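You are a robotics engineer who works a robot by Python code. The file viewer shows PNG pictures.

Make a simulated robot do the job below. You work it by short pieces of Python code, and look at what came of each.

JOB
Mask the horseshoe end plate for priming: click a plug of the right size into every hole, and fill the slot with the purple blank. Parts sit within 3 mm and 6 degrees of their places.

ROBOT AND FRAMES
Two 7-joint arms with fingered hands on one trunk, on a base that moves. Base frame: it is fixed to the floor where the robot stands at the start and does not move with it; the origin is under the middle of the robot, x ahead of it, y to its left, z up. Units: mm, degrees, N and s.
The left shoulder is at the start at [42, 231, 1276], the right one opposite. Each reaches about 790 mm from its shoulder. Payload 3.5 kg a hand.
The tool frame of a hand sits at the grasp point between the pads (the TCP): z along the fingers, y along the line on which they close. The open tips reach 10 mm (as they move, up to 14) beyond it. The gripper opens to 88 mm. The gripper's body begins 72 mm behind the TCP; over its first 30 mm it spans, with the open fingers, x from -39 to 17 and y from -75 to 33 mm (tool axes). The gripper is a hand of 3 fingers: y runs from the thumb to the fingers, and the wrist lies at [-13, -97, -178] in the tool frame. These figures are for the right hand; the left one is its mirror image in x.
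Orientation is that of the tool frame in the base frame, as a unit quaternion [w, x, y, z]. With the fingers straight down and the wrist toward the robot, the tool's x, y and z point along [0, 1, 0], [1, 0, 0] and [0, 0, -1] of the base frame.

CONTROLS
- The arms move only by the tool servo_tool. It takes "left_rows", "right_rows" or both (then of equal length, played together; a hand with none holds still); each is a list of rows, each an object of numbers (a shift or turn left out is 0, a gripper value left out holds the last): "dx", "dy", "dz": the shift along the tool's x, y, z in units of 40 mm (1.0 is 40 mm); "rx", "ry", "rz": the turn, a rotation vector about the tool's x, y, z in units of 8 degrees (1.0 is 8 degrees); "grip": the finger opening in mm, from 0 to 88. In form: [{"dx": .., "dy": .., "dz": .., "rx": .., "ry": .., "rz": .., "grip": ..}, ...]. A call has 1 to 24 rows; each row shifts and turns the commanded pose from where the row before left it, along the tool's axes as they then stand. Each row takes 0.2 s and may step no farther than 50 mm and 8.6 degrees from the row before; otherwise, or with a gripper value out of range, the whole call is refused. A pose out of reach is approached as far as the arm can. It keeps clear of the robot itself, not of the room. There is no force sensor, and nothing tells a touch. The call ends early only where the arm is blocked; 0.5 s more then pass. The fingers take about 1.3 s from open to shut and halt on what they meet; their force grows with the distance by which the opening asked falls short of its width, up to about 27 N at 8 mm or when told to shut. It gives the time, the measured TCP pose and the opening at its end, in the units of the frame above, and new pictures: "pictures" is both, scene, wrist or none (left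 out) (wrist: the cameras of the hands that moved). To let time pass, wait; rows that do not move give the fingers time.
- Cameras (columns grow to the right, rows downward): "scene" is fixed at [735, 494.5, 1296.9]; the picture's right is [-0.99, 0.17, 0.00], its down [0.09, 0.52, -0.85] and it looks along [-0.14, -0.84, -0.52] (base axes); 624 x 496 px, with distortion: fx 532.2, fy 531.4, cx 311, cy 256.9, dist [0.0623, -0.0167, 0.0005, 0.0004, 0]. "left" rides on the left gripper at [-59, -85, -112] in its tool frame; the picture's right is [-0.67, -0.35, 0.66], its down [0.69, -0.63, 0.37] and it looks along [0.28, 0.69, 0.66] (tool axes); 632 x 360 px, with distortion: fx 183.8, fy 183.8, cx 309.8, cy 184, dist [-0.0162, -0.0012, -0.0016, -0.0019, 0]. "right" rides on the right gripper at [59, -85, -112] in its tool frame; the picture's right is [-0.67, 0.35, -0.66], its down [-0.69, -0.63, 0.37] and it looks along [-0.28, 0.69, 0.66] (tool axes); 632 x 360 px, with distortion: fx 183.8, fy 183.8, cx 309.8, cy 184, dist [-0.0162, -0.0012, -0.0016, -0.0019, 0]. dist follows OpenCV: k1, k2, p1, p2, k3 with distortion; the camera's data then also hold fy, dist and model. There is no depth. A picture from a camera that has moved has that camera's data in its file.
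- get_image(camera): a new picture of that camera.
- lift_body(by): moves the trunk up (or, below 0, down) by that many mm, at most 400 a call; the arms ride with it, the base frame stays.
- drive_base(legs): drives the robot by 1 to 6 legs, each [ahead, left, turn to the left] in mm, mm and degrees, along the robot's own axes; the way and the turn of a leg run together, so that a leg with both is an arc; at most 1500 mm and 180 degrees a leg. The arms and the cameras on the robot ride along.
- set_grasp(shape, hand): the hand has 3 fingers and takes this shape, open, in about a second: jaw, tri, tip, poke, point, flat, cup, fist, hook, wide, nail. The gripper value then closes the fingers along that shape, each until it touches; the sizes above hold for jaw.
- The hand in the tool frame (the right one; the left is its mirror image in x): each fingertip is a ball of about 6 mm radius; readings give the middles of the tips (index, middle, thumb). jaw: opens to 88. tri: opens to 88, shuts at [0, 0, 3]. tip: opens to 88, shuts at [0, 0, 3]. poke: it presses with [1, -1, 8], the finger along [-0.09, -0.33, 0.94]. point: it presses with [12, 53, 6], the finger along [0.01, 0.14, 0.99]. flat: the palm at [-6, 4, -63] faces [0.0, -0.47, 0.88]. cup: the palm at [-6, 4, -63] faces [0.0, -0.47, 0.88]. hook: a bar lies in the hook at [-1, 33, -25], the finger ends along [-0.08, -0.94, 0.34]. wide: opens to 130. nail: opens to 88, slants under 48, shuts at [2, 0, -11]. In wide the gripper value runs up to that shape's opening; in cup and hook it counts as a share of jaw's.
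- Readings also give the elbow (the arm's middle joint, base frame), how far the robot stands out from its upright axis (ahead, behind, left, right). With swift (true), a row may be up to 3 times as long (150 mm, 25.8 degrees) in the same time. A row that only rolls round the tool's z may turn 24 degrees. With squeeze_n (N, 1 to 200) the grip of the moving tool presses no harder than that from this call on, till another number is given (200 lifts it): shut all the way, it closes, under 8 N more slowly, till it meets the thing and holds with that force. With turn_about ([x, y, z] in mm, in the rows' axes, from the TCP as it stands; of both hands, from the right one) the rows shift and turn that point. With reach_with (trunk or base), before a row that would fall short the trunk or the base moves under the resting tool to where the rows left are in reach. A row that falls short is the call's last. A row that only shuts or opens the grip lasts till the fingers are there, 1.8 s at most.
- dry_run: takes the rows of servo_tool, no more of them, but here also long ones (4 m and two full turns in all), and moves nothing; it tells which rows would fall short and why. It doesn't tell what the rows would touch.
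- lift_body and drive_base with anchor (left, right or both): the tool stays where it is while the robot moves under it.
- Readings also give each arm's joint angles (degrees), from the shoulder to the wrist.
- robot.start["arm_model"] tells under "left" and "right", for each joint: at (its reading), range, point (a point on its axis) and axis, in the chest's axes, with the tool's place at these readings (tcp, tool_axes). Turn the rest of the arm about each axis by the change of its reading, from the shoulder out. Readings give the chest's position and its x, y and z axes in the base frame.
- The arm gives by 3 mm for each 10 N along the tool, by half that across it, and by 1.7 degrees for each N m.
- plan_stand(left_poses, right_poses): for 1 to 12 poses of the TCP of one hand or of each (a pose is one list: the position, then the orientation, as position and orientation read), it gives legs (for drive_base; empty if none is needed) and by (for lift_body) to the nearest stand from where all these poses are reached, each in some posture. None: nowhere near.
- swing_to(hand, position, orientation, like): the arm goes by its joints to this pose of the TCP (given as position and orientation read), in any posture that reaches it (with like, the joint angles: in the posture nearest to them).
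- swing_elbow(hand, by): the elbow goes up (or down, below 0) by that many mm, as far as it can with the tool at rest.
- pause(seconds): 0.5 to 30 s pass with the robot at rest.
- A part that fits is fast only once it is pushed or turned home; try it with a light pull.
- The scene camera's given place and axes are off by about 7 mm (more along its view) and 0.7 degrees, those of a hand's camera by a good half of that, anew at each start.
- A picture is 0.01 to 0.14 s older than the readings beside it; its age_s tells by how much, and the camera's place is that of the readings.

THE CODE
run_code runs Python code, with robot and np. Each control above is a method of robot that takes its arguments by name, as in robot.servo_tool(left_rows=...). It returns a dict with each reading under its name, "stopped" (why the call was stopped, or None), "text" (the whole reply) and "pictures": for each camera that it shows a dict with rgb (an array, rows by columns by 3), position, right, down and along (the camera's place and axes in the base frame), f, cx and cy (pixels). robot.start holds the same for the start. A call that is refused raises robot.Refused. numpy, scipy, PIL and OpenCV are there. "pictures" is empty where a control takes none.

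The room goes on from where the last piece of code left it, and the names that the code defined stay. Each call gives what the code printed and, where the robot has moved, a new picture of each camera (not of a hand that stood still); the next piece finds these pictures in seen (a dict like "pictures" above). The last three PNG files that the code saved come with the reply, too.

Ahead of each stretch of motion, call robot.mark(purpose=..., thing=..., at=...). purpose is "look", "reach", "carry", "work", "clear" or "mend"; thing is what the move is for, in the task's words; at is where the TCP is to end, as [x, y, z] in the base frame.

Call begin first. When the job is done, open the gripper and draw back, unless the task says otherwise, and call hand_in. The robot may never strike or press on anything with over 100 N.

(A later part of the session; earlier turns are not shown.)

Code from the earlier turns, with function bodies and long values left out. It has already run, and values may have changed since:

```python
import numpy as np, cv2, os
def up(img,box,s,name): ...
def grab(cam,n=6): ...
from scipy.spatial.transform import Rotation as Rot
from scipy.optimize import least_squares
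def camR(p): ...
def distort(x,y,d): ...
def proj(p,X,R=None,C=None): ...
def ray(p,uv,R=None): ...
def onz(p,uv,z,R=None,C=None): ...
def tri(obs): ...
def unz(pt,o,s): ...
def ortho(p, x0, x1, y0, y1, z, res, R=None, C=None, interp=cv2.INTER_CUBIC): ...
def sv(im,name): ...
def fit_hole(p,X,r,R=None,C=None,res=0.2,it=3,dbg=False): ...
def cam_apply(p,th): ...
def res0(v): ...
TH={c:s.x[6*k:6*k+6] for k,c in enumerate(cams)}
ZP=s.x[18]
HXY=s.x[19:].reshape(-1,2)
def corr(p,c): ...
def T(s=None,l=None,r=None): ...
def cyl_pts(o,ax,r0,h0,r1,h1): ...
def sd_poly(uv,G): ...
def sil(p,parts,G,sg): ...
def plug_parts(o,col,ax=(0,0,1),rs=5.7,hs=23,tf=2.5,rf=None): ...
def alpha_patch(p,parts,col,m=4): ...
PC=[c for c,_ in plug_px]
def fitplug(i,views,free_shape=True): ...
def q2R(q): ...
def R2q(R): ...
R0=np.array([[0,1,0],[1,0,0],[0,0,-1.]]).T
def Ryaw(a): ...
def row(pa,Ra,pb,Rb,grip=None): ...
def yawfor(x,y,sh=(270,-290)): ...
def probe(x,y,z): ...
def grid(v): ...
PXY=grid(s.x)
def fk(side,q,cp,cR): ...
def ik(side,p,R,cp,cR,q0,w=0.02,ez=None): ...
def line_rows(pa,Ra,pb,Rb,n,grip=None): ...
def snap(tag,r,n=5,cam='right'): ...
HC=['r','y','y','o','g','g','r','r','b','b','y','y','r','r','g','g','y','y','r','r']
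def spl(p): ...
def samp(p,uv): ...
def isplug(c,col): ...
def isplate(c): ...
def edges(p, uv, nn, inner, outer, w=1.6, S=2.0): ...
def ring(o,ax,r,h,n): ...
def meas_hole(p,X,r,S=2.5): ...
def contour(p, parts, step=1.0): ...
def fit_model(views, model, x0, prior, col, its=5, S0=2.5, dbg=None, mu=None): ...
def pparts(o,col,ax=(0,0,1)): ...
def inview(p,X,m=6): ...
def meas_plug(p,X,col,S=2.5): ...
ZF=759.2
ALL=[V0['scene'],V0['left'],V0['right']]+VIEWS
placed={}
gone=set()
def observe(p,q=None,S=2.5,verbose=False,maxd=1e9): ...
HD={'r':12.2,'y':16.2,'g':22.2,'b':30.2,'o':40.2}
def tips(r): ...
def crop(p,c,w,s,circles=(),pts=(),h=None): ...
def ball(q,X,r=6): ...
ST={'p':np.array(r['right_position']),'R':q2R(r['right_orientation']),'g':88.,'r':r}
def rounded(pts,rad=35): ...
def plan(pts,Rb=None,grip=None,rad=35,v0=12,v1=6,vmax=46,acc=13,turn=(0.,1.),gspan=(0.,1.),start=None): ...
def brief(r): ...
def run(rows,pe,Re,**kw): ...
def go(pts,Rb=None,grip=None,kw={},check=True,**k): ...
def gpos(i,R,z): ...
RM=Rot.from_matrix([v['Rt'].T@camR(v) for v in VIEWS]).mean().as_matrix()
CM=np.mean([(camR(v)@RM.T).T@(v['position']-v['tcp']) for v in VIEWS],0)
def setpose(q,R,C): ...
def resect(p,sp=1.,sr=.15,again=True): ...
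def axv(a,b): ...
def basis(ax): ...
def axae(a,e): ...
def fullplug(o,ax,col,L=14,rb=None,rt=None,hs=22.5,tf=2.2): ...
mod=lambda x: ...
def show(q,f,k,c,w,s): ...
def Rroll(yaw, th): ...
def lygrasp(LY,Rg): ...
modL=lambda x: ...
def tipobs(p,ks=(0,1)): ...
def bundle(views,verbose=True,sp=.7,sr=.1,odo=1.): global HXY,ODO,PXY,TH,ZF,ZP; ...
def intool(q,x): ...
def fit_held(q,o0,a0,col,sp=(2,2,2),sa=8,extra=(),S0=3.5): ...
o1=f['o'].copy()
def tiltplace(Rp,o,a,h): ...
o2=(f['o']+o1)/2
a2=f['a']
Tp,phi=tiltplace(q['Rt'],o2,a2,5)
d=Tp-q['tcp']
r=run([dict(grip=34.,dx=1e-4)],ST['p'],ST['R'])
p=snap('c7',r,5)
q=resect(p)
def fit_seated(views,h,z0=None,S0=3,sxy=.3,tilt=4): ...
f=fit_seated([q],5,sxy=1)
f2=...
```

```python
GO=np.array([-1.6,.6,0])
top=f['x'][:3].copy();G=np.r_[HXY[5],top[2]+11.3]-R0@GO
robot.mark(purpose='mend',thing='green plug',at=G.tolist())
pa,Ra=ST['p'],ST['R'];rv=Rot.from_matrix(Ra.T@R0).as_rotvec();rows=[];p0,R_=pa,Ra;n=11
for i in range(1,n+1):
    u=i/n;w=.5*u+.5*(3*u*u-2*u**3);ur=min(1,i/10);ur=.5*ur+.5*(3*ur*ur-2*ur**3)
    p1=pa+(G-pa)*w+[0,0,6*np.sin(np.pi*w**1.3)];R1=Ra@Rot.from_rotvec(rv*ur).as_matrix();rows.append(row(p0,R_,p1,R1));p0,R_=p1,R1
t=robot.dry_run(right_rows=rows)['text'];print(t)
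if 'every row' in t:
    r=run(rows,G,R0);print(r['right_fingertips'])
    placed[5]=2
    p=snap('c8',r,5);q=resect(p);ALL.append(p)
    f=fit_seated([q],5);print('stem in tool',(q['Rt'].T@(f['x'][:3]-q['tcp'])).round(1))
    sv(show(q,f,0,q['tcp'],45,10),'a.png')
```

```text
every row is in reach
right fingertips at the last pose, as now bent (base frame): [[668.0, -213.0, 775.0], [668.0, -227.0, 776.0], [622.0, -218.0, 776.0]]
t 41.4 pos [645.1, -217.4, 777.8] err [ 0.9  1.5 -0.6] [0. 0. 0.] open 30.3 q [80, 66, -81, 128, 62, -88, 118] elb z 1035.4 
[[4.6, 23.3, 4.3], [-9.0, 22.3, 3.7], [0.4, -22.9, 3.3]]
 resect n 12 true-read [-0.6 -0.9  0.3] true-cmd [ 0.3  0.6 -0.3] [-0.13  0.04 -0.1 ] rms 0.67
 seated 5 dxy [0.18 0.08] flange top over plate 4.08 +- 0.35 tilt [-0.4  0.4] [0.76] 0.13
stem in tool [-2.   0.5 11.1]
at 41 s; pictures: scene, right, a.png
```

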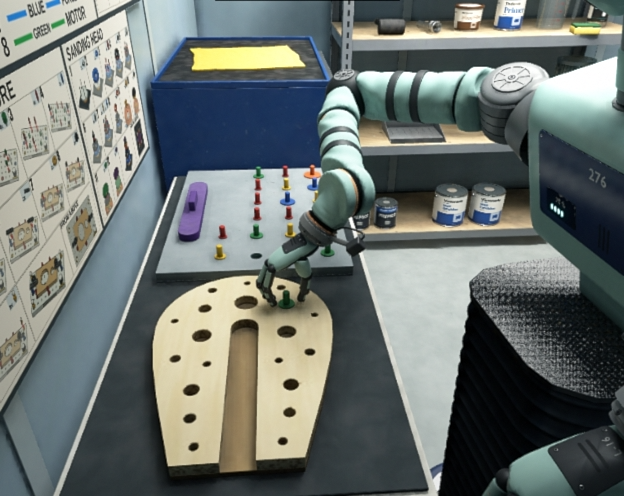

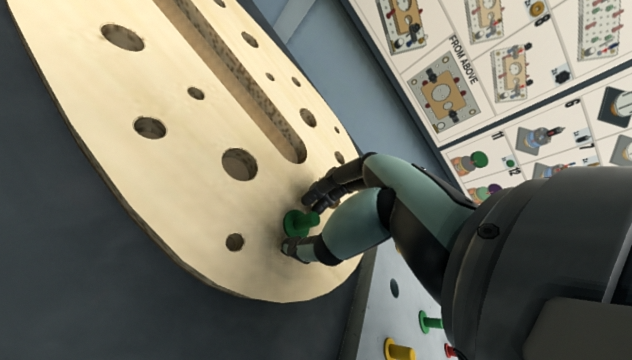

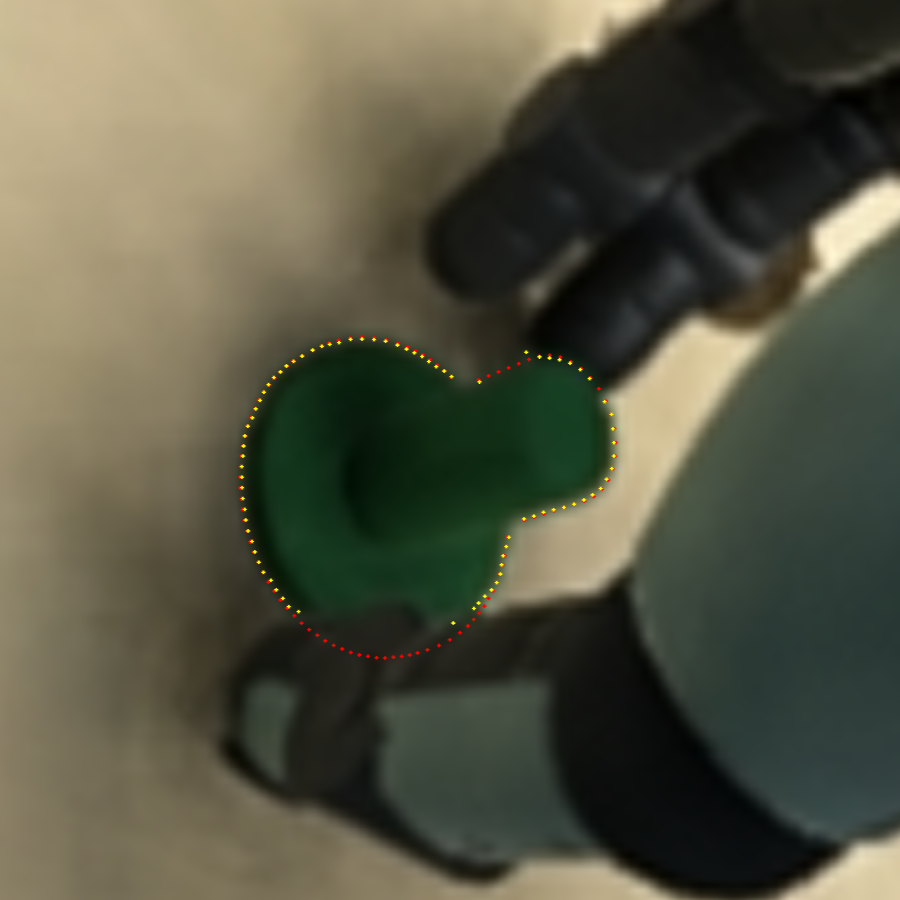

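```python
def look_seat(tag,h,n=4,save='a.png'):
    r=ST['r'];p=snap(tag,r,n);q=resect(p);f=fit_seated([q],h,tilt=2)
    if f: print(' flange in tool',(q['Rt'].T@(f['x'][:3]-q['tcp'])).round(1),'tips',r['right_fingertips'])
    if save and f: sv(show(q,f,0,q['tcp'],35,12),save)
    return p,q,f
robot.mark(purpose='work',thing='green plug',at=(ST['p']-[0,0,6]).tolist())
r=run([dict(grip=0.)],ST['p'],ST['R'],squeeze_n=8)
p,q,f=look_seat('c9',5)
r=go([ST['p']-[0,0,6]],v0=3,v1=3,vmax=3)
p,q,f=look_seat('c10',5,save='b.png')
```

```text
t 42.9 pos [644.9, -217.7, 777.9] err [ 0.7  1.2 -0.5] [0. 0. 0.] open 5.0 q [80, 66, -81, 128, 62, -88, 118] elb z 1035.4 
 resect n 12 true-read [-0.5 -0.9  0.3] true-cmd [ 0.2  0.2 -0.3] [-0.17  0.   -0.07] rms 0.64
 seated 5 dxy [ 0.01 -0.18] flange top over plate 4.3 +- 0.51 tilt [-0.1 -0.2] [0.43] 0.17
 flange in tool [-2.   0.5 11. ] tips [[4.5, 8.7, 3.5], [-9.1, 9.7, 3.0], [0.3, -9.2, 3.4]]
t 43.8 pos [644.4, -217.5, 776.2] err [0.2 1.4 3.8] [ 0.   -0.16 -0.16] open 4.5 q [80, 66, -81, 128, 61, -88, 118] elb z 1033.9 
 resect n 12 true-read [-0.5 -0.1 -0.3] true-cmd [-0.3  1.3  3.4] [-0.12 -0.2  -0.07] rms 0.47
 seated 5 dxy [0.12 0.09] flange top over plate 2.7 +- 0.51 tilt [-0.3 -0.8] [0.44] 0.14
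 flange in tool [-2.7  1.  10.3] tips [[4.8, 5.9, 2.8], [-8.8, 8.5, 2.8], [-0.9, -8.4, 2.4]]
at 44 s; pictures: scene, right, a.png, b.png
```

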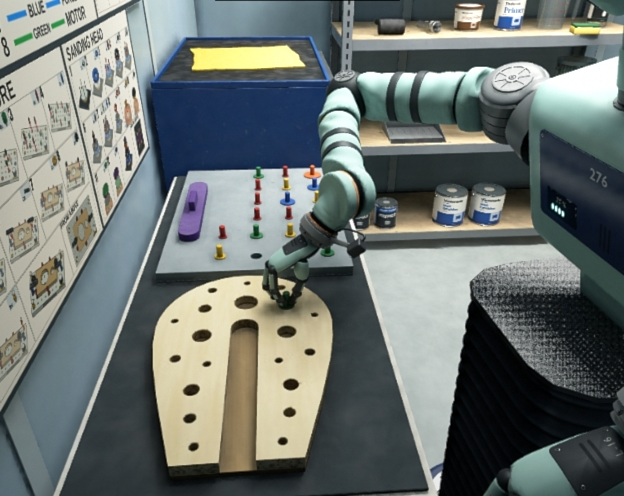

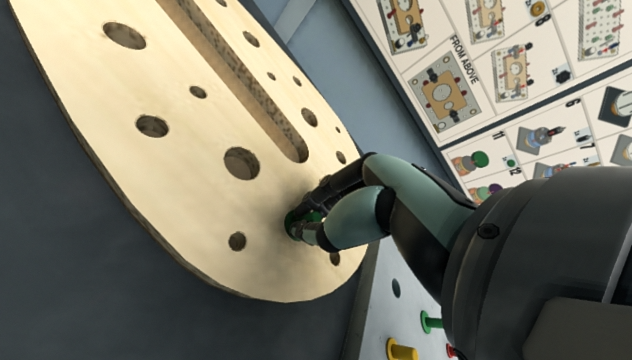

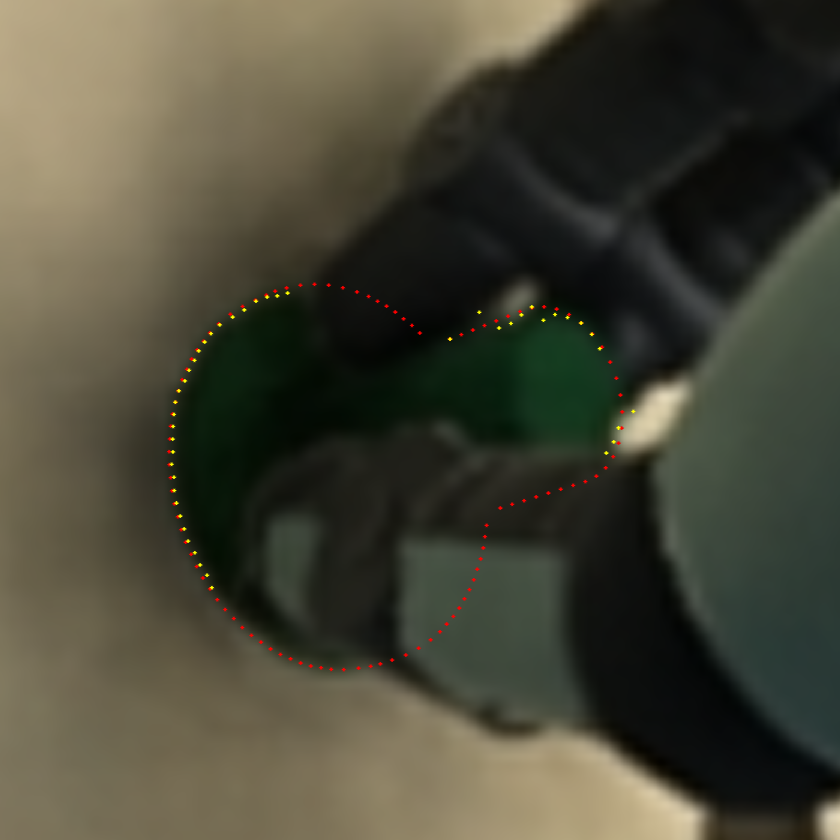

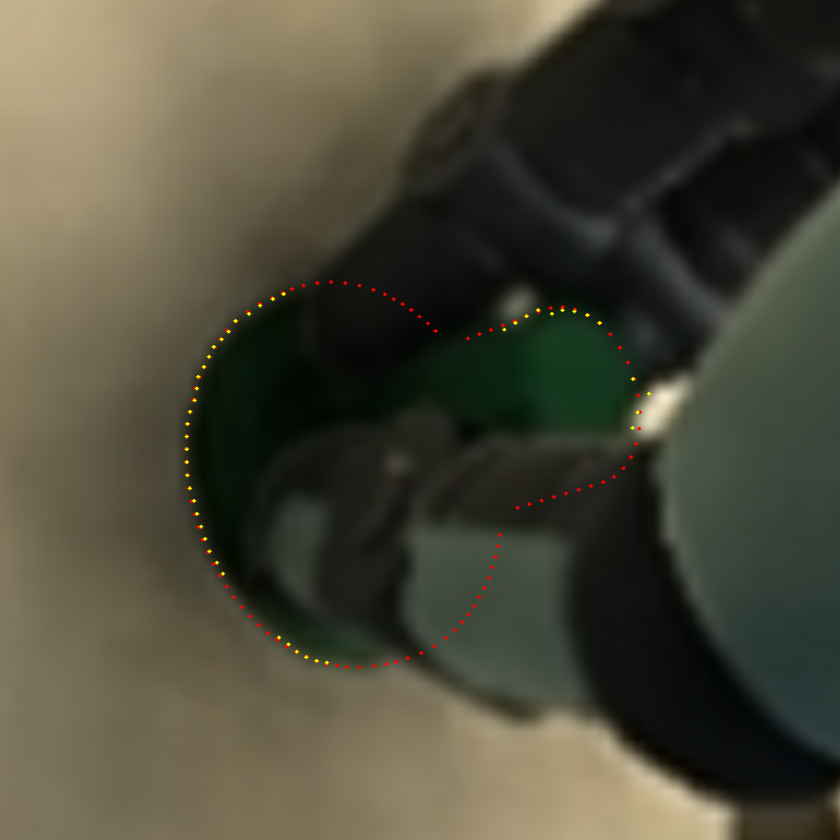

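```python
r=go([ST['p']+[0,0,7]],v0=3.5,v1=3.5,vmax=3.5)
p,q,f=look_seat('c11',5,save='b.png')
```

```text
t 44.4 pos [644.3, -219.4, 777.3] err [ 0.1 -0.5 -2.1] [-0.08  0.08 -0.16] open 3.2 q [80, 66, -81, 128, 62, -88, 118] elb z 1035.1 
 resect n 14 true-read [-0.5  1.1  0. ] true-cmd [-0.4  0.6 -2.1] [-0.14  0.06 -0.1 ] rms 0.76
 seated 5 dxy [0.08 0.1 ] flange top over plate 2.7 +- 0.53 tilt [-0.2 -1.5] [0.49] 0.13
 flange in tool [-2.1  1.1 11.7] tips [[5.4, 6.8, 3.9], [-8.8, 8.5, 2.8], [1.0, -8.4, 2.7]]
at 44 s; pictures: scene, b.png
```

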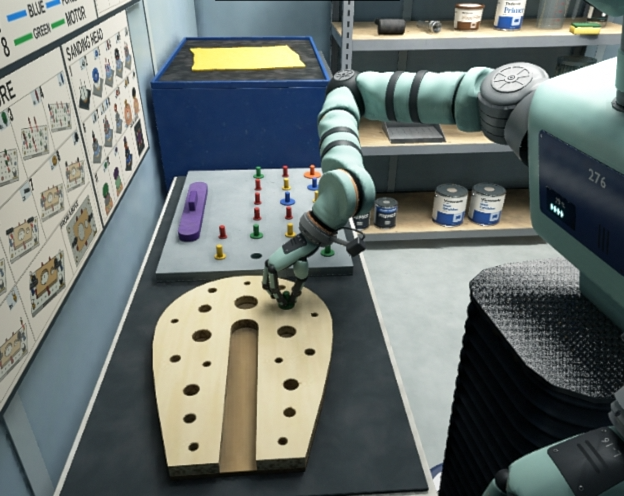

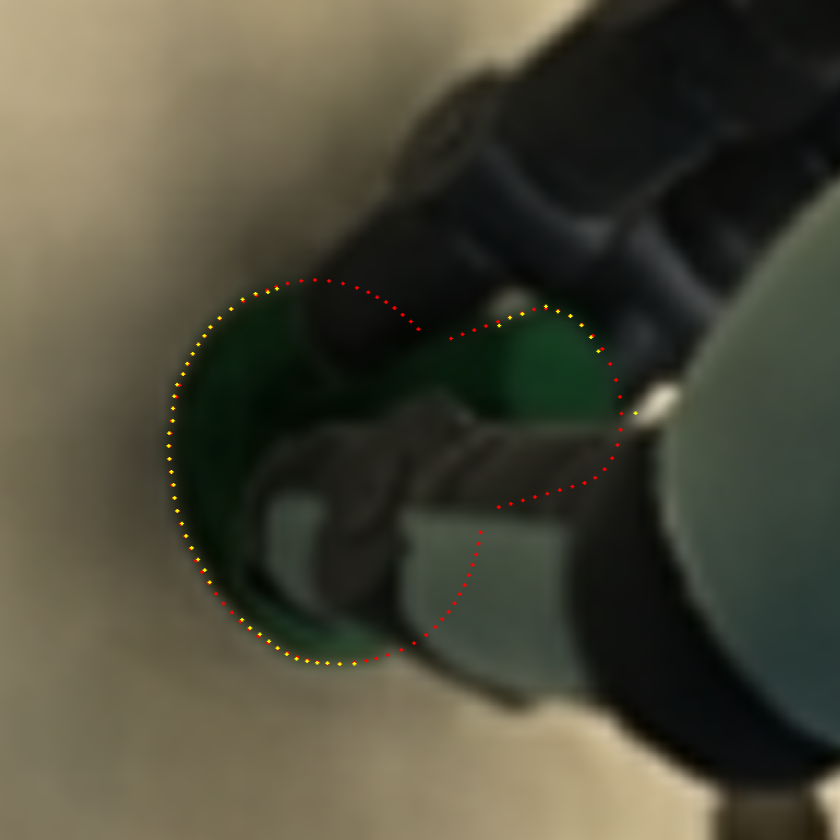

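```python
ZS=2.6
def isgrey(c): return (c.min(-1)>70)&(c.max(-1)<c.min(-1)*1.25)
def meas_circ(p,X,r,inner,outer,S=2.5):
    X=np.array(X,float)
    for it in range(4):
        P3=ring(X,(0,0,1),r,0,48);uv=proj(p,P3);tg=np.roll(uv,-1,0)-np.roll(uv,1,0);nn=np.c_[tg[:,1],-tg[:,0]];nn/=np.linalg.norm(nn,axis=1)[:,None]
        if ((uv-uv.mean(0))*nn).sum()<0:nn=-nn
        if not np.isfinite(uv).all() or np.abs(uv).max()>2000:return None
        off,ok=edges(p,uv,nn,inner,outer,S=S if it<2 else 1.2)
        if ok.sum()<16:return None
        J=np.stack([((proj(p,P3+d)-uv)*nn).sum(1) for d in np.eye(3)[:2]*.1],1)*10
        A=np.c_[J,np.ones(48)][ok];y=off[ok];wt=np.ones(len(y))
        for k in range(5):
            M=(A*wt[:,None]).T@A+np.diag([0,0,2.]);d=np.linalg.solve(M,(A*wt[:,None]).T@y);e=y-A@d;wt=1/(1+(e/.25)**2)
        X[:2]+=d[:2]
    return dict(X=X,uv=proj(p,X),frac=ok.mean(),bias=d[2],rms=np.sqrt((wt*e*e).sum()/wt.sum()))
def isplate(c): return (c[...,0]>75)&(c[...,0]>c[...,2]*1.08)&(c[...,0]<c[...,2]*1.7)&(c[...,1]>.8*c[...,0])
def featX(k):
    return {'h':np.r_[HXY[k[1]],ZP],'p':np.r_[PXY[k[1]],ZF],'s':np.r_[HXY[k[1]],ZP+ZS],'t':np.r_[PXY[k[1]],ZF-2.5]}[k[0]]
def featsg(k):
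    return {'h':.1,'p':.35 if PC[k[1]]=='y' else .2,'s':.5 if HC[k[1]]=='y' else .3,'t':.4}[k[0]]
busy=set()
def observe2(q,S,maxd=400):
    ob={}
    for i in range(20):
        for k in [('s' if i in placed else 'h',i),('t' if i in gone else 'p',i)]:
            X=featX(k)
            if k in busy or not inview(q,X) or np.linalg.norm(X-q['position'])>maxd:continue
            if k[0]=='h': m=meas_hole(q,X,HD[HC[i]]/2,S);ok=m and m['frac']>.75
            elif k[0]=='t': m=meas_circ(q,X,HD[PC[i]]/2+.2,lambda c:c.max(-1)<110,isgrey,S);ok=m and m['frac']>.8
            else:
                if not inview(q,X+[0,0,22]):continue
                m=meas_plug(q,X,HC[i] if k[0]=='s' else PC[i],S);ok=m and m['frac']>.6
            if ok and m['rms']<.3:ob[k]=m
    return ob
def resect(p,sp=.8,sr=.12,quiet=False):
    q0=corr(p,'right');spl(p);q0['spl']=p['spl'];R0_,C0=camR(q0),q0['position'];q=q0;s=None
    for it in range(2):
        ob=observe2(q,3. if it==0 else 2)
        if not ob:break
        X=np.array([featX(k) for k in ob]);uv=np.array([m['uv'] for m in ob.values()]);sg=np.array([featsg(k) for k in ob])
        def f(e):
            z=((proj(p,X,Rot.from_rotvec(np.radians(e[3:])).as_matrix()@R0_,C0+e[:3])-uv)/sg[:,None]).ravel()
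            return np.r_[np.sign(z)*np.sqrt(8*(np.sqrt(1+z*z/4)-1)),e[:3]/sp,e[3:]/sr]
        s=least_squares(f,np.zeros(6));e=s.x
        q=setpose(q0,Rot.from_rotvec(np.radians(e[3:])).as_matrix()@R0_,C0+e[:3])
    p['ob']={k:m for k,m in ob.items() if k[0] in 'hp'};q['ob2']=ob
    dR=Rot.from_rotvec(np.radians(TH['right'][3:])).as_matrix();Rn=camR(q)@dR.T;Cn=q['position']-Rn@TH['right'][:3]
    q['Rt']=Rn@RM.T;q['tcp']=Cn-q['Rt']@CM;q['off']=q['tcp']-ST['p']
    if not quiet:print('   resect n',len(ob),'true-cmd',q['off'].round(1),'rms',np.sqrt(np.mean(s.fun**2)).round(2) if s else None)
    return q
def brief(r):
    e=np.array(r['right_position'])-ST['p']
    print(' t',r['t'],'pos',r['right_position'],'err',e.round(1),'open',r['right_opening'],'q',np.round(r['right_joint angles']).astype(int).tolist(),'elb',int(r['right_elbow'][2]),'STOP '+str(r['stopped']) if r['stopped'] else '')
BIAS=np.array([.2,.6,0.])
NAME={'r':'red plug','y':'yellow plug','g':'green plug','b':'blue plug','o':'orange plug'}
ZG=11.4;OPEN=26.
def reach_rows(i,yaw):
    Rb=Ryaw(yaw);G=np.r_[PXY[i],ZF+ZG]-Rb@GO-BIAS;a=ST['p']
    return plan([np.r_[a[:2],818],np.r_[G[:2],816],G],Rb,rad=[22,22],v0=12,v1=6,turn=(.1,.9))
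def reach(i,yaws):
    for yaw in yaws:
        rows,pe,Re=reach_rows(i,yaw);t=robot.dry_run(right_rows=rows)['text']
        if 'every row' in t:break
        print('yaw',yaw,t[:200])
    else: raise RuntimeError('no yaw')
    robot.mark(purpose='reach',thing=NAME[PC[i]],at=pe.tolist())
    r=run(rows,pe,Re);assert not r['stopped']
    return check_plug(i)
def check_plug(i):
    p=snap('r%d'%i,ST['r'],4);q=resect(p);m=meas_plug(q,np.r_[PXY[i],ZF],PC[i])
    o=q['Rt'].T@(m['X']-q['tcp']);print('   plug in tool',o.round(1),'vs map',(m['X'][:2]-PXY[i]).round(1),round(m['frac'],2),'tips',ST['r']['right_fingertips'])
    return p,q,o
def release(h):
    robot.mark(purpose='clear',thing=NAME[HC[h]],at=ST['p'].tolist())
    r=run([dict(grip=OPEN)],ST['p'],ST['R'])
    busy.add(('s',h));p=snap('rel%d'%h,r,4);q=resect(p,quiet=True);busy.clear();f=fit_seated([q],h,tilt=2)
    return p,q,f
p,q,f=release(5)
p,q,o=reach(3,[0,-10])
sv(crop(p,proj(q,q['tcp']),45,10,[(ball(q,X,5.6),(255,0,0)) for X in q['tcp']+np.array(ST['r']['right_fingertips'])@q['Rt'].T]),'a.png')
```

```text
t 46.4 pos [644.5, -218.5, 780.5] err [0.3 0.4 1.1] open 26.7 q [80, 66, -80, 128, 62, -88, 118] elb 1038 
 seated 5 dxy [0.11 0.03] flange top over plate 2.74 +- 0.36 tilt [-0.1  0.2] [0.72] 0.13
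 t 49.1 pos [670.8, -476.3, 773.3] err [0.  0.4 1.4] open 26.7 q [69, 99, -81, 110, 66, -35, 63] elb 1101 
   resect n 9 true-cmd [1.4 0.8 0.7] rms 1.13
   plug in tool [-1.6 -0.6 12.1] vs map [-0.1  0.2] 0.72 tips [[5.1, 18.7, 3.2], [-8.7, 18.5, 2.9], [-0.3, -19.9, 1.8]]
at 49 s; pictures: scene, right, a.png
```

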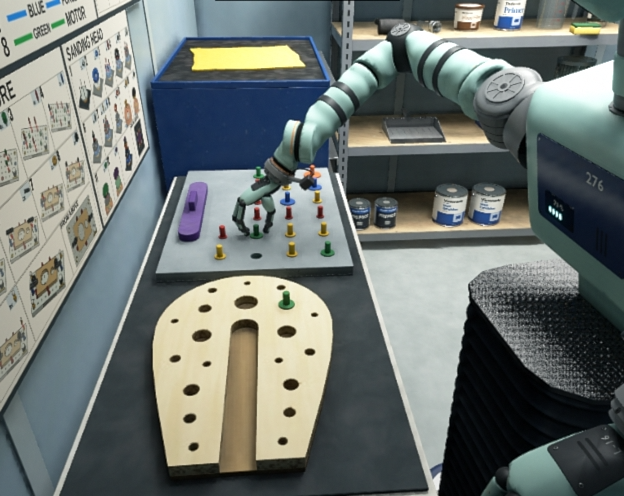

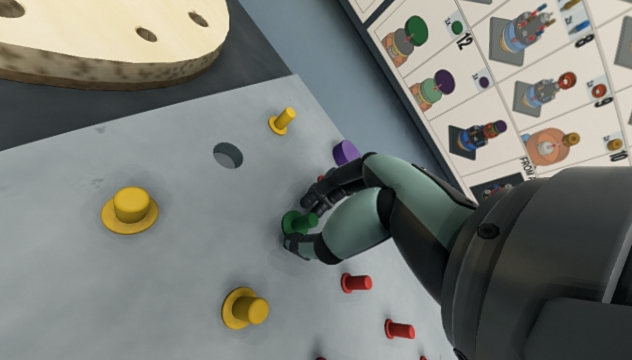

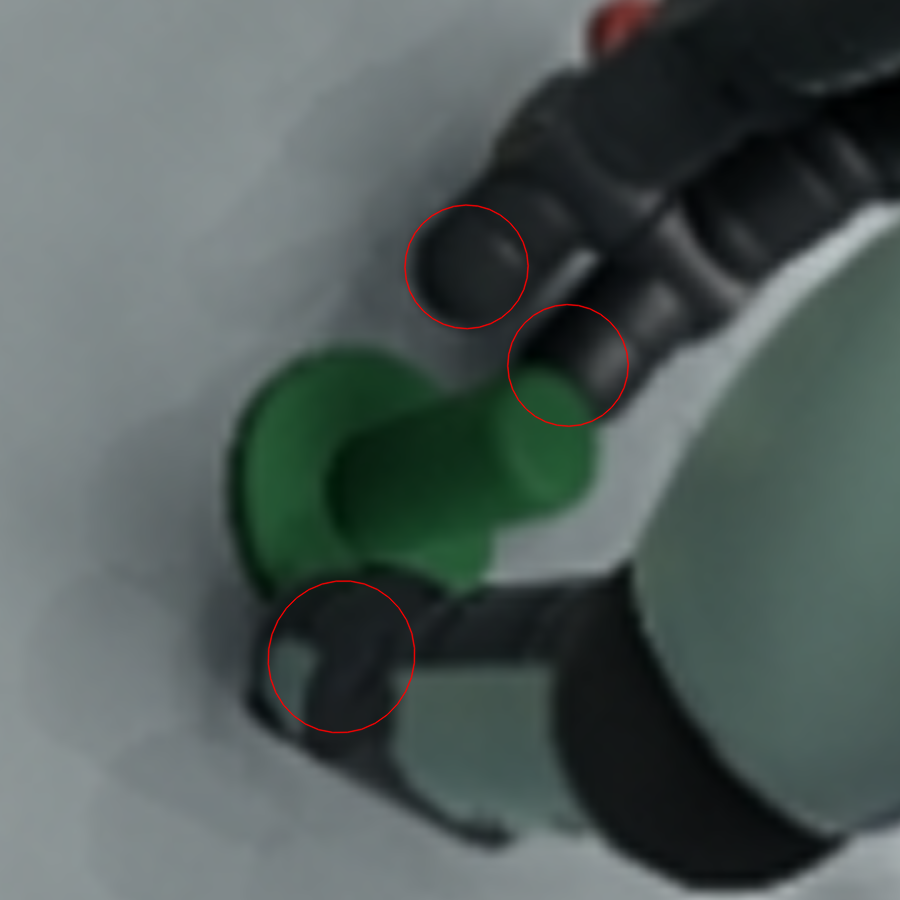

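```python
def tilt_of(a): return np.degrees(np.arctan2(a[:2],-a[2])).round(1)
def look_held(tag,o0,col,sp=(1.5,1.5,.6),save='a.png',n=4,a0=None):
    p=snap(tag,ST['r'],n);q=resect(p);f=fit_held(q,o0,np.array([0,0,-1.]) if a0 is None else a0,col,sp=sp,sa=5)
    if f is None: print('   NO PLUG');return p,q,None
    print('   held',f['o'].round(1),'tilt',tilt_of(f['a']),'+-',np.sqrt(np.diag(f['cov'])).round(1),np.round(f['frac'],2),round(f['rms'],2),'tips',ST['r']['right_fingertips'])
    if save: sv(show(q,f,0,q['tcp']+[0,0,-12],35,12),save)
    return p,q,f
r=run([dict(grip=0.)],ST['p'],ST['R'],squeeze_n=6);print(r['right_fingertips'])
busy.add(('t',3));gone.add(3)
robot.mark(purpose='carry',thing='green plug',at=[*HXY[14],777])
r=go([ST['p']+[0,0,9]],v0=4,v1=5,vmax=5)
p,q,f=look_held('h3',o,'g')
```

```text
t 50.6 pos [670.9, -476.0, 773.5] err [0.1 0.7 1.6] open 5.0 q [69, 99, -81, 110, 66, -35, 63] elb 1101 
[[5.1, 6.7, 4.0], [-10.0, 9.1, 2.4], [-0.1, -11.9, 3.3]]
 t 51.5 pos [672.4, -476.9, 781.9] err [ 1.6 -0.2  1. ] open 3.4 q [70, 100, -81, 111, 68, -35, 62] elb 1104 
   resect n 8 true-cmd [1.4 0.1 0.6] rms 1.04
   held [-1.7 -0.9 12.3] tilt [-5.6  1.8] +- [0.3 0.4 0.5 0.6 0.6] [0.56] 0.23 tips [[5.9, 5.7, 3.1], [-8.8, 7.1, 3.9], [1.8, -10.2, 3.5]]
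at 52 s; pictures: scene, right, a.png
```

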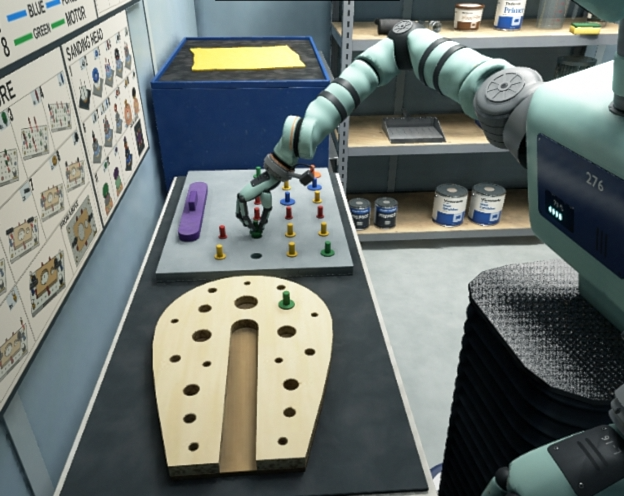

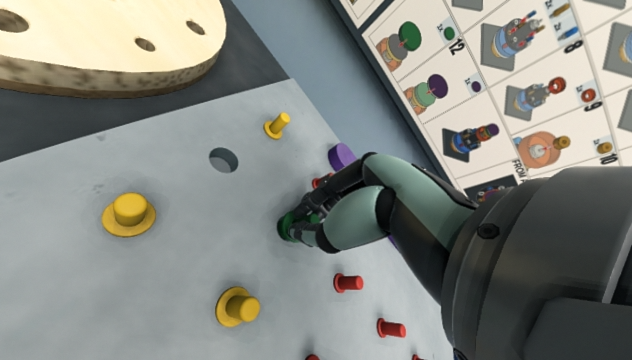

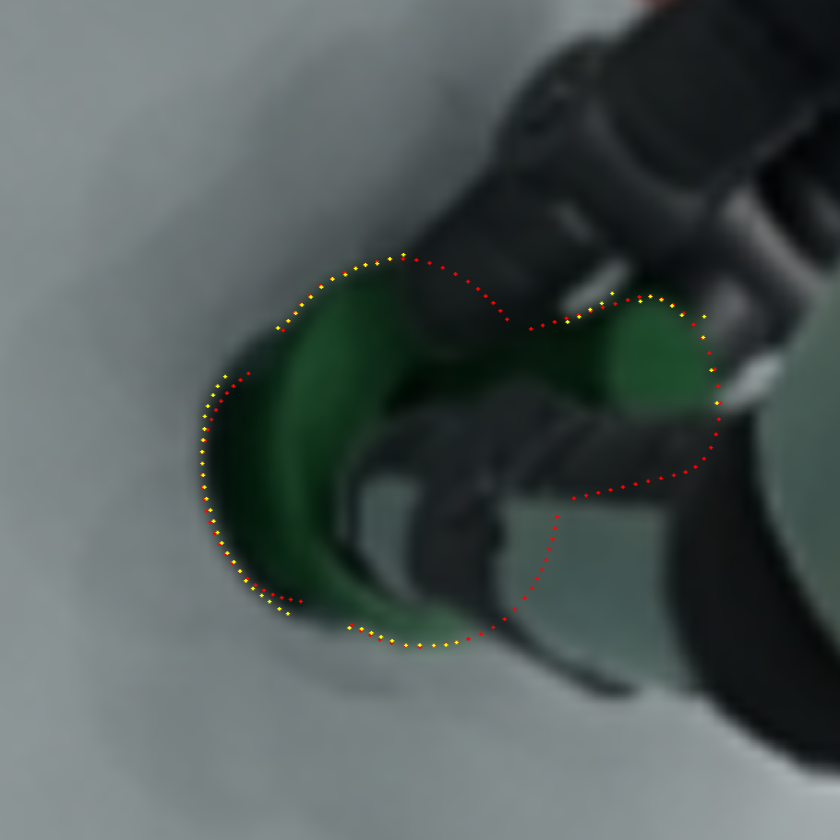

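```python
r=go([ST['p']+[0,0,18]],v0=8,v1=8,vmax=10)
p,q,f=look_held('h3b',o,'g')
sc,_=grab('scene',4);spl(sc);qs=corr(sc,'scene')
f2=fit_held(q,o,np.array([0,0,-1.]),'g',sp=(1.5,1.5,.6),extra=[qs]);print(f2['o'].round(1),tilt_of(f2['a']),f2['frac'])
sv(show(qs,f2,1,q['tcp']+[0,0,-12],22,18),'b.png')
```

```text
t 52.4 pos [671.1, -477.5, 799.0] err [ 0.3 -0.8  0.1] open 3.6 q [71, 101, -80, 112, 72, -37, 59] elb 1108 
   resect n 8 true-cmd [ 1.3 -0.2 -0.4] rms 0.92
   held [-1.7 -0.9 12.5] tilt [-6.8  4.5] +- [0.3 0.4 0.5 0.6 0.7] [0.46] 0.22 tips [[5.9, 5.7, 3.1], [-8.8, 7.1, 3.9], [1.8, -10.2, 3.5]]
[-2.  -0.7 11.5] [-2.1 -0.9] [np.float64(0.4056603773584906), np.float64(0.7586206896551724)]
at 52 s; pictures: scene, right, a.png, b.png
```

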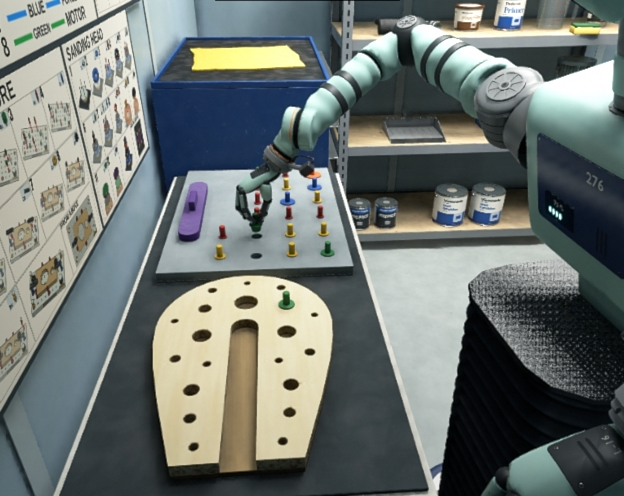

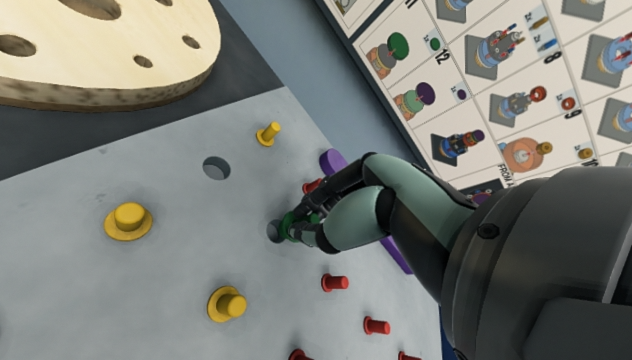

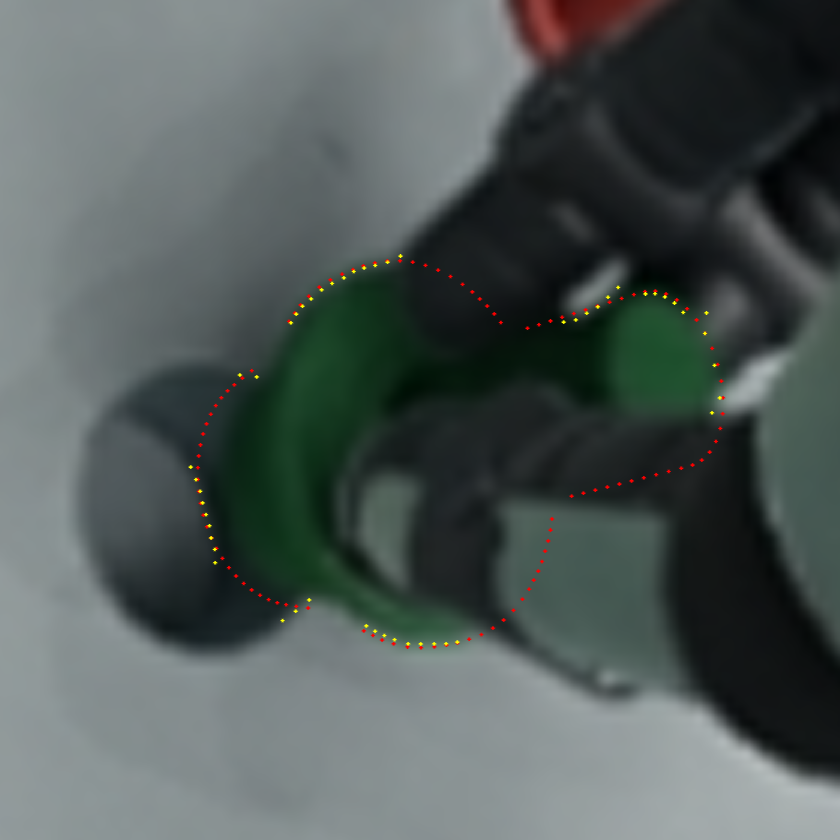

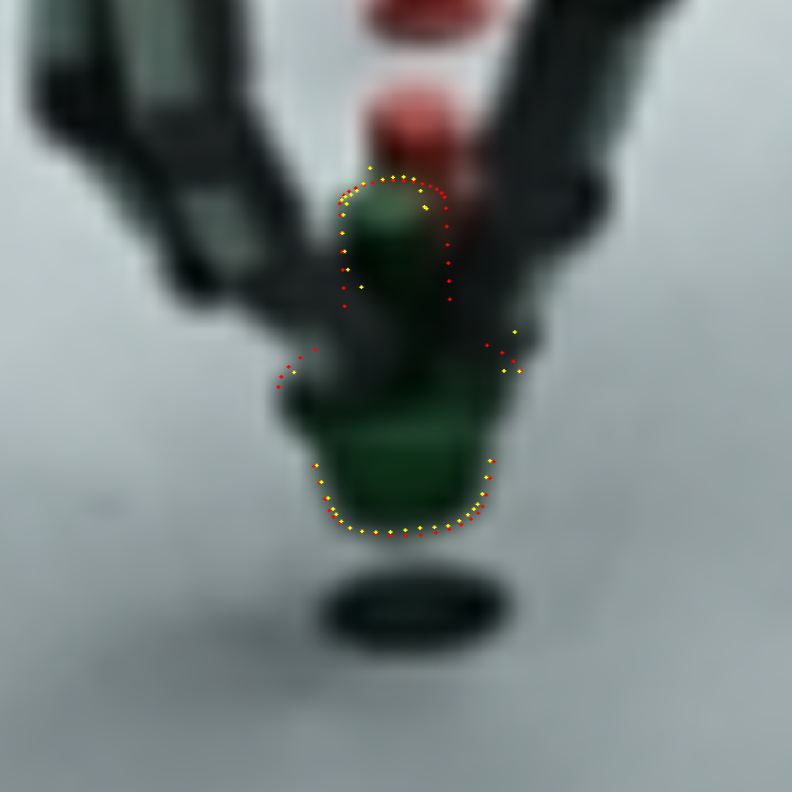

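```python
def chroma(c,col):
    r,g,b=c[...,0],c[...,1],c[...,2]
    return {'r':lambda:r-1.15*np.maximum(g,b),'y':lambda:np.minimum(r,g)-1.35*b,'g':lambda:g-np.maximum(r,b),'b':lambda:b-np.maximum(r,g),'o':lambda:r-1.2*np.maximum(g,b),'p':lambda:np.minimum(r,b)-g}[col]()
def edges_plug(p,uv,nn,col,S):
    off,ok=edges(p,uv,nn,lambda c:isplug(c,col),lambda c:~isplug(c,col),S=S)
    w=2.2;t=np.arange(-S-w-.6,S+w+.61,.2);k=11;pr=samp(p,uv[:,None]+t[None,:,None]*nn[:,None]);ch=chroma(pr,col);tt=t[k:-k]
    gr=ch[:,k-4:len(t)-k-4]-ch[:,k+4:len(t)-k+4];val=isplug(pr[:,:-2*k],col)&~isplug(pr[:,2*k:],col)
    sc=gr*val*np.exp(-.5*(tt/(S*1.5))**2);j=sc.argmax(1);ar=np.arange(len(uv));ok2=(sc[ar,j]>4)&(j>0)&(j<len(tt)-1)
    wt=np.ones(len(uv));lum=pr.mean(-1)
    for i in np.where(ok2)[0]:
        seg=ch[i,j[i]:j[i]+2*k+1];u=(seg-seg[0])/(seg[-1]-seg[0]-1e-6);cr=np.where((u[:-1]<.5)&(u[1:]>=.5))[0]
        if len(cr)==0:continue
        c=cr[np.abs(cr-k).argmin()];o2=tt[j[i]]+(c-k+(.5-u[c])/(u[c+1]-u[c]))*.2
        darkbg=lum[i,min(j[i]+k+6,len(t)-1)]<60
        if darkbg and (not ok[i] or abs(o2-off[i])>.5): off[i]=o2;ok[i]=abs(o2)<S+.3;wt[i]=.4
    Hh,Ww=p['rgb'].shape[:2];ok&=(uv[:,0]>4)&(uv[:,0]<Ww-5)&(uv[:,1]>4)&(uv[:,1]<Hh-5)
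    return off,ok,wt
def fit_model(views,model,x0,prior,col,its=5,S0=2.5,mu=None):
    x=np.array(x0,float);mu=x.copy() if mu is None else np.array(mu,float);nv=len(views)
    for it in range(its):
        parts=model(x);Pa=np.concatenate(parts);dP=[(np.concatenate(model(x+e*.05))-Pa)/.05 for e in np.eye(len(x))]
        As,ys,ws,dbgs=[],[],[],[]
        for vi,p in enumerate(views):
            a,b,s,nn,w,uv=contour(p,parts)
            off,ok,w2=edges_plug(p,uv,nn,col,S0 if it<its-2 else 1.4)
            P3=Pa[a]*(1-s)+Pa[b]*s
            if p.get('mask') is not None: ok&=p['mask'](uv,P3)
            J=np.stack([((proj(p,P3+(d[a]*(1-s)+d[b]*s)*.05)-uv)*nn).sum(1)/.05 for d in dP],1)
            B=np.zeros((len(uv),nv));B[:,vi]=1
            As.append(np.c_[J,B][ok]);ys.append(off[ok]);ws.append((w*w2)[ok]*p.get('wt',1));dbgs.append((uv,nn,off,ok))
        A=np.concatenate(As);y=np.concatenate(ys);w0=np.concatenate(ws)/.35**2
        if len(y)<8:return None
        Pm=np.diag(1/np.r_[prior,np.full(nv,.15)]**2);pm=np.r_[mu-x,np.zeros(nv)];wt=np.ones(len(y))
        for k in range(8):
            M=(A*(wt*w0)[:,None]).T@A+Pm;d=np.linalg.solve(M,(A*(wt*w0)[:,None]).T@y+Pm@pm);e=y-A@d;wt=1/(1+(e/(.8 if it==0 else .35))**2)
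        x+=d[:len(x)]
    return dict(x=x,bias=d[len(x):],cov=np.linalg.inv(M)[:len(x),:len(x)],n=[int(g[3].sum()) for g in dbgs],frac=[g[3].mean() for g in dbgs],rms=np.sqrt((wt*e*e).sum()/wt.sum()),dbg=dbgs)
f=fit_held(q,o,np.array([0,0,-1.]),'g',sp=(1.5,1.5,.6),sa=5);print(f['o'].round(1),tilt_of(f['a']),f['frac'],f['rms'])
sv(show(q,f,0,q['tcp']+[0,0,-12],35,12),'b.png')
ZC=826;HOV=6.
def carry(h,o,yaws,lifted=False):
    a=ST['p']
    for yaw in yaws:
        Rb=Ryaw(yaw);hv=np.r_[HXY[h],ZP+15.1+HOV]-Rb@o-BIAS
        rows,pe,Re=plan([np.r_[a[:2],ZC+4],np.r_[hv[:2],ZC],hv],Rb,rad=[20 if lifted else 27,20],v0=10 if lifted else 7,v1=6,acc=11,vmax=44,turn=(.12,.9))
        t=robot.dry_run(right_rows=rows)['text'] if len(rows)<=24 else 'too long'
        if 'every row' in t:break
        print('yaw',yaw,t[:200])
    else: raise RuntimeError('no yaw')
    robot.mark(purpose='carry',thing=NAME[HC[h]],at=(hv-[0,0,12.5+HOV]).tolist())
    r=run(rows,pe,Re);assert not r['stopped']
busy.clear()
carry(14,f['o'],[10,15,20],True)
p,q,f=look_held('h14',f['o'],'g')
sc,_=grab('scene',4);spl(sc);qs=corr(sc,'scene')
f2=fit_held(q,o,np.array([0,0,-1.]),'g',sp=(1.5,1.5,.6),extra=[qs]);print(f2['o'].round(1),tilt_of(f2['a']),f2['frac'])
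sv(show(qs,f2,1,q['tcp']+[0,0,-15],25,16),'c.png')
```

```text
[-2.2 -0.4 11.9] [-1.8 -0.8] [np.float64(0.5981308411214953)] 0.18104391694110905
 t 56.6 pos [799.5, -47.2, 796.1] err [-0.2  1.8  0.2] open 3.6 q [94, 31, -79, 76, 71, -73, 87] elb 1023 
   resect n 6 true-cmd [0.6 1.7 0.4] rms 0.69
   held [-3.5 -0.5 12. ] tilt [0.6 1. ] +- [0.3 0.4 0.5 0.5 0.6] [0.61] 0.17 tips [[5.9, 5.6, 4.2], [-9.8, 7.8, 3.0], [1.2, -9.1, 3.5]]
[-3.6 -0.3 12.3] [0.7 1.3] [np.float64(0.6037735849056604), np.float64(0.6805555555555556)]
at 57 s; pictures: scene, right, b.png, a.png, c.png
```

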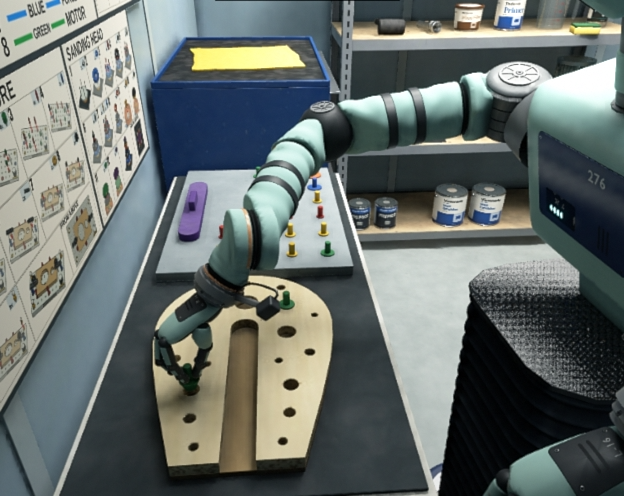

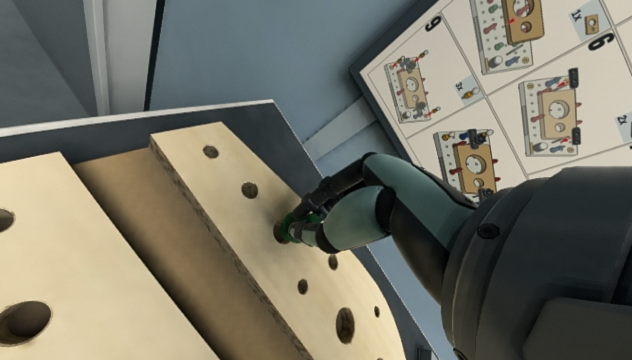

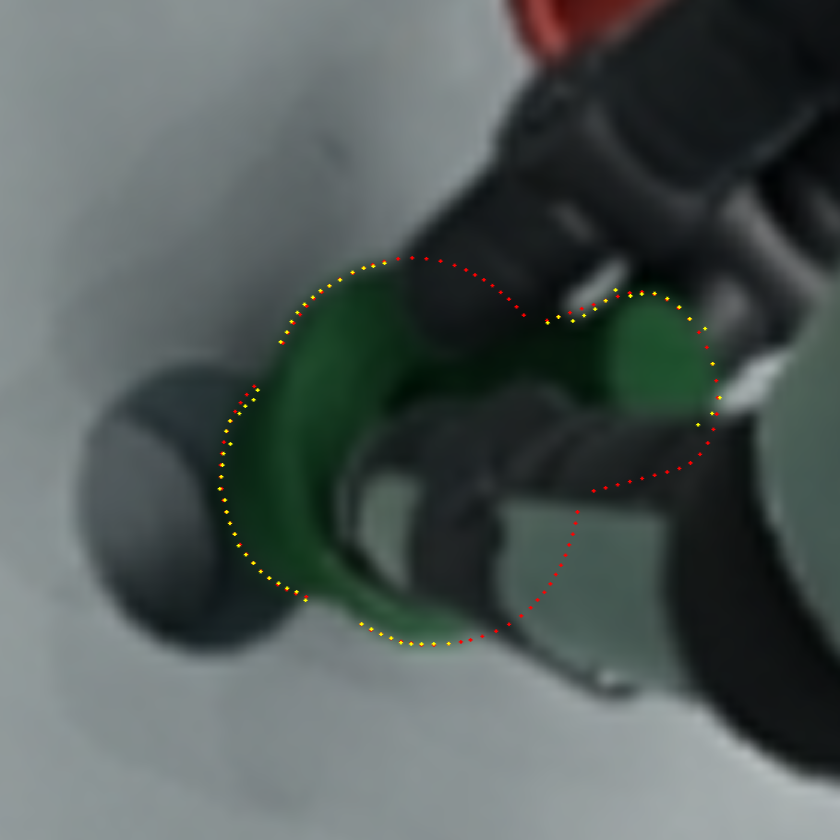

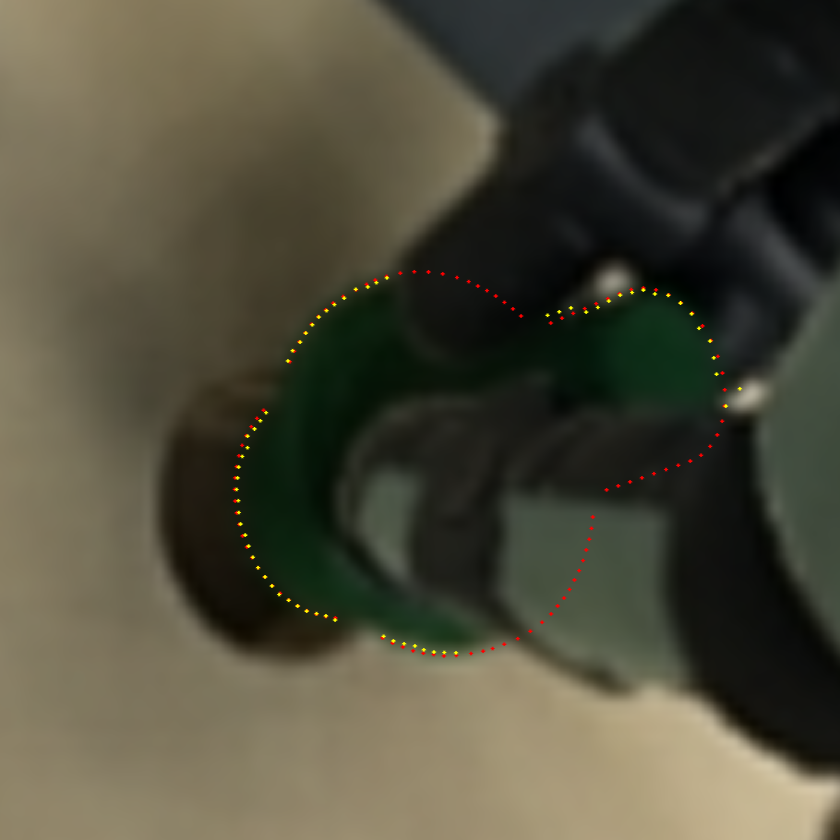

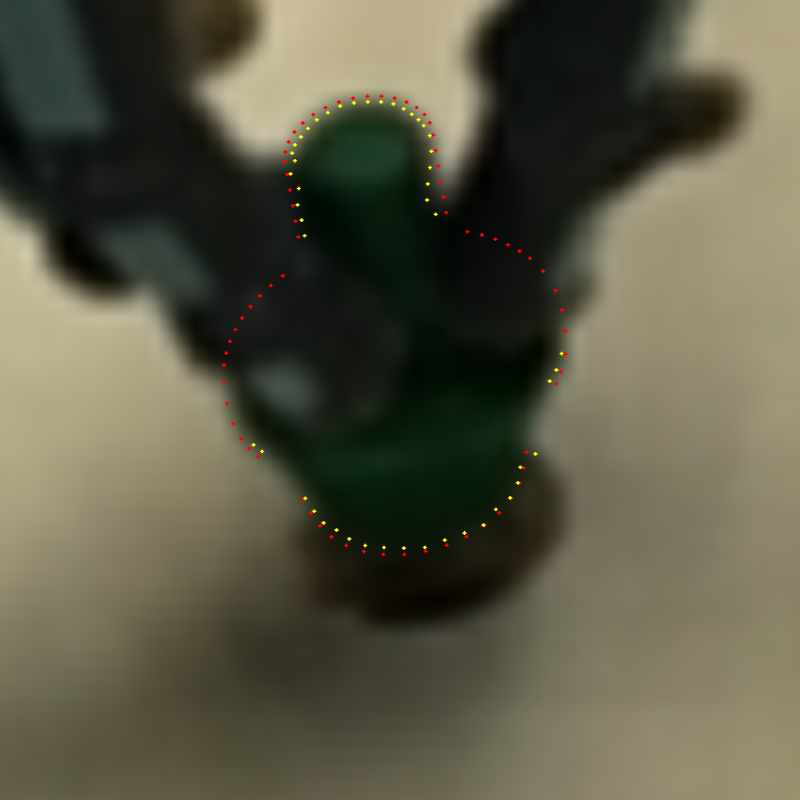

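```python
def insert(h,q,f,press=5.,sq=8):
    o,a=f['o'],f['a'];pt=q['tcp']+q['Rt']@(o-9*a);O=q['tcp']+q['Rt']@o
    d=np.r_[HXY[h]-pt[:2],ZP+ZS-O[2]];print('   shift',d.round(1))
    assert np.hypot(*d[:2])<4.5 and -24<d[2]<-14
    p0=ST['p'].copy();R=ST['R'];N=p0+d
    pts=[p0+[d[0],d[1],-2.5],p0+[d[0],d[1],d[2]*.42],p0+[d[0],d[1],d[2]*.75],N,N-[0,0,press*.6],N-[0,0,press]]
    rows=[];c=p0
    for w in pts:rows.append(row(c,R,w,R));c=w
    robot.mark(purpose='work',thing=NAME[HC[h]],at=N.tolist())
    r=run(rows,c,R,squeeze_n=sq);busy.add(('s',h));busy.add(('h',h))
    return N
def look_seat(tag,h,n=4,save='a.png'):
    r=ST['r'];p=snap(tag,r,n);q=resect(p);f=fit_seated([q],h,tilt=2)
    if f: print('   flange in tool',(q['Rt'].T@(f['x'][:3]-q['tcp'])).round(1),'tips',r['right_fingertips'])
    if save and f: sv(show(q,f,0,q['tcp'],35,12),save)
    return p,q,f
N=insert(14,q,f2)
p,q,f=look_seat('p14',14)
```

```text
shift [ -0.7   0.4 -18.6]
 t 58.3 pos [800.2, -47.3, 775.7] err [1.2 1.4 3.4] open 3.6 q [93, 30, -81, 74, 69, -70, 87] elb 1016 
   resect n 6 true-cmd [0.4 1.4 3.7] rms 0.75
 seated 14 dxy [0.11 0.08] flange top over plate 3.17 +- 0.52 tilt [-1.1 -0.9] [0.53] 0.23
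   flange in tool [-3.4 -0.1 10. ] tips [[5.2, 5.6, 2.8], [-8.6, 7.3, 3.8], [1.0, -8.9, 2.2]]
at 58 s; pictures: scene, right, a.png
```

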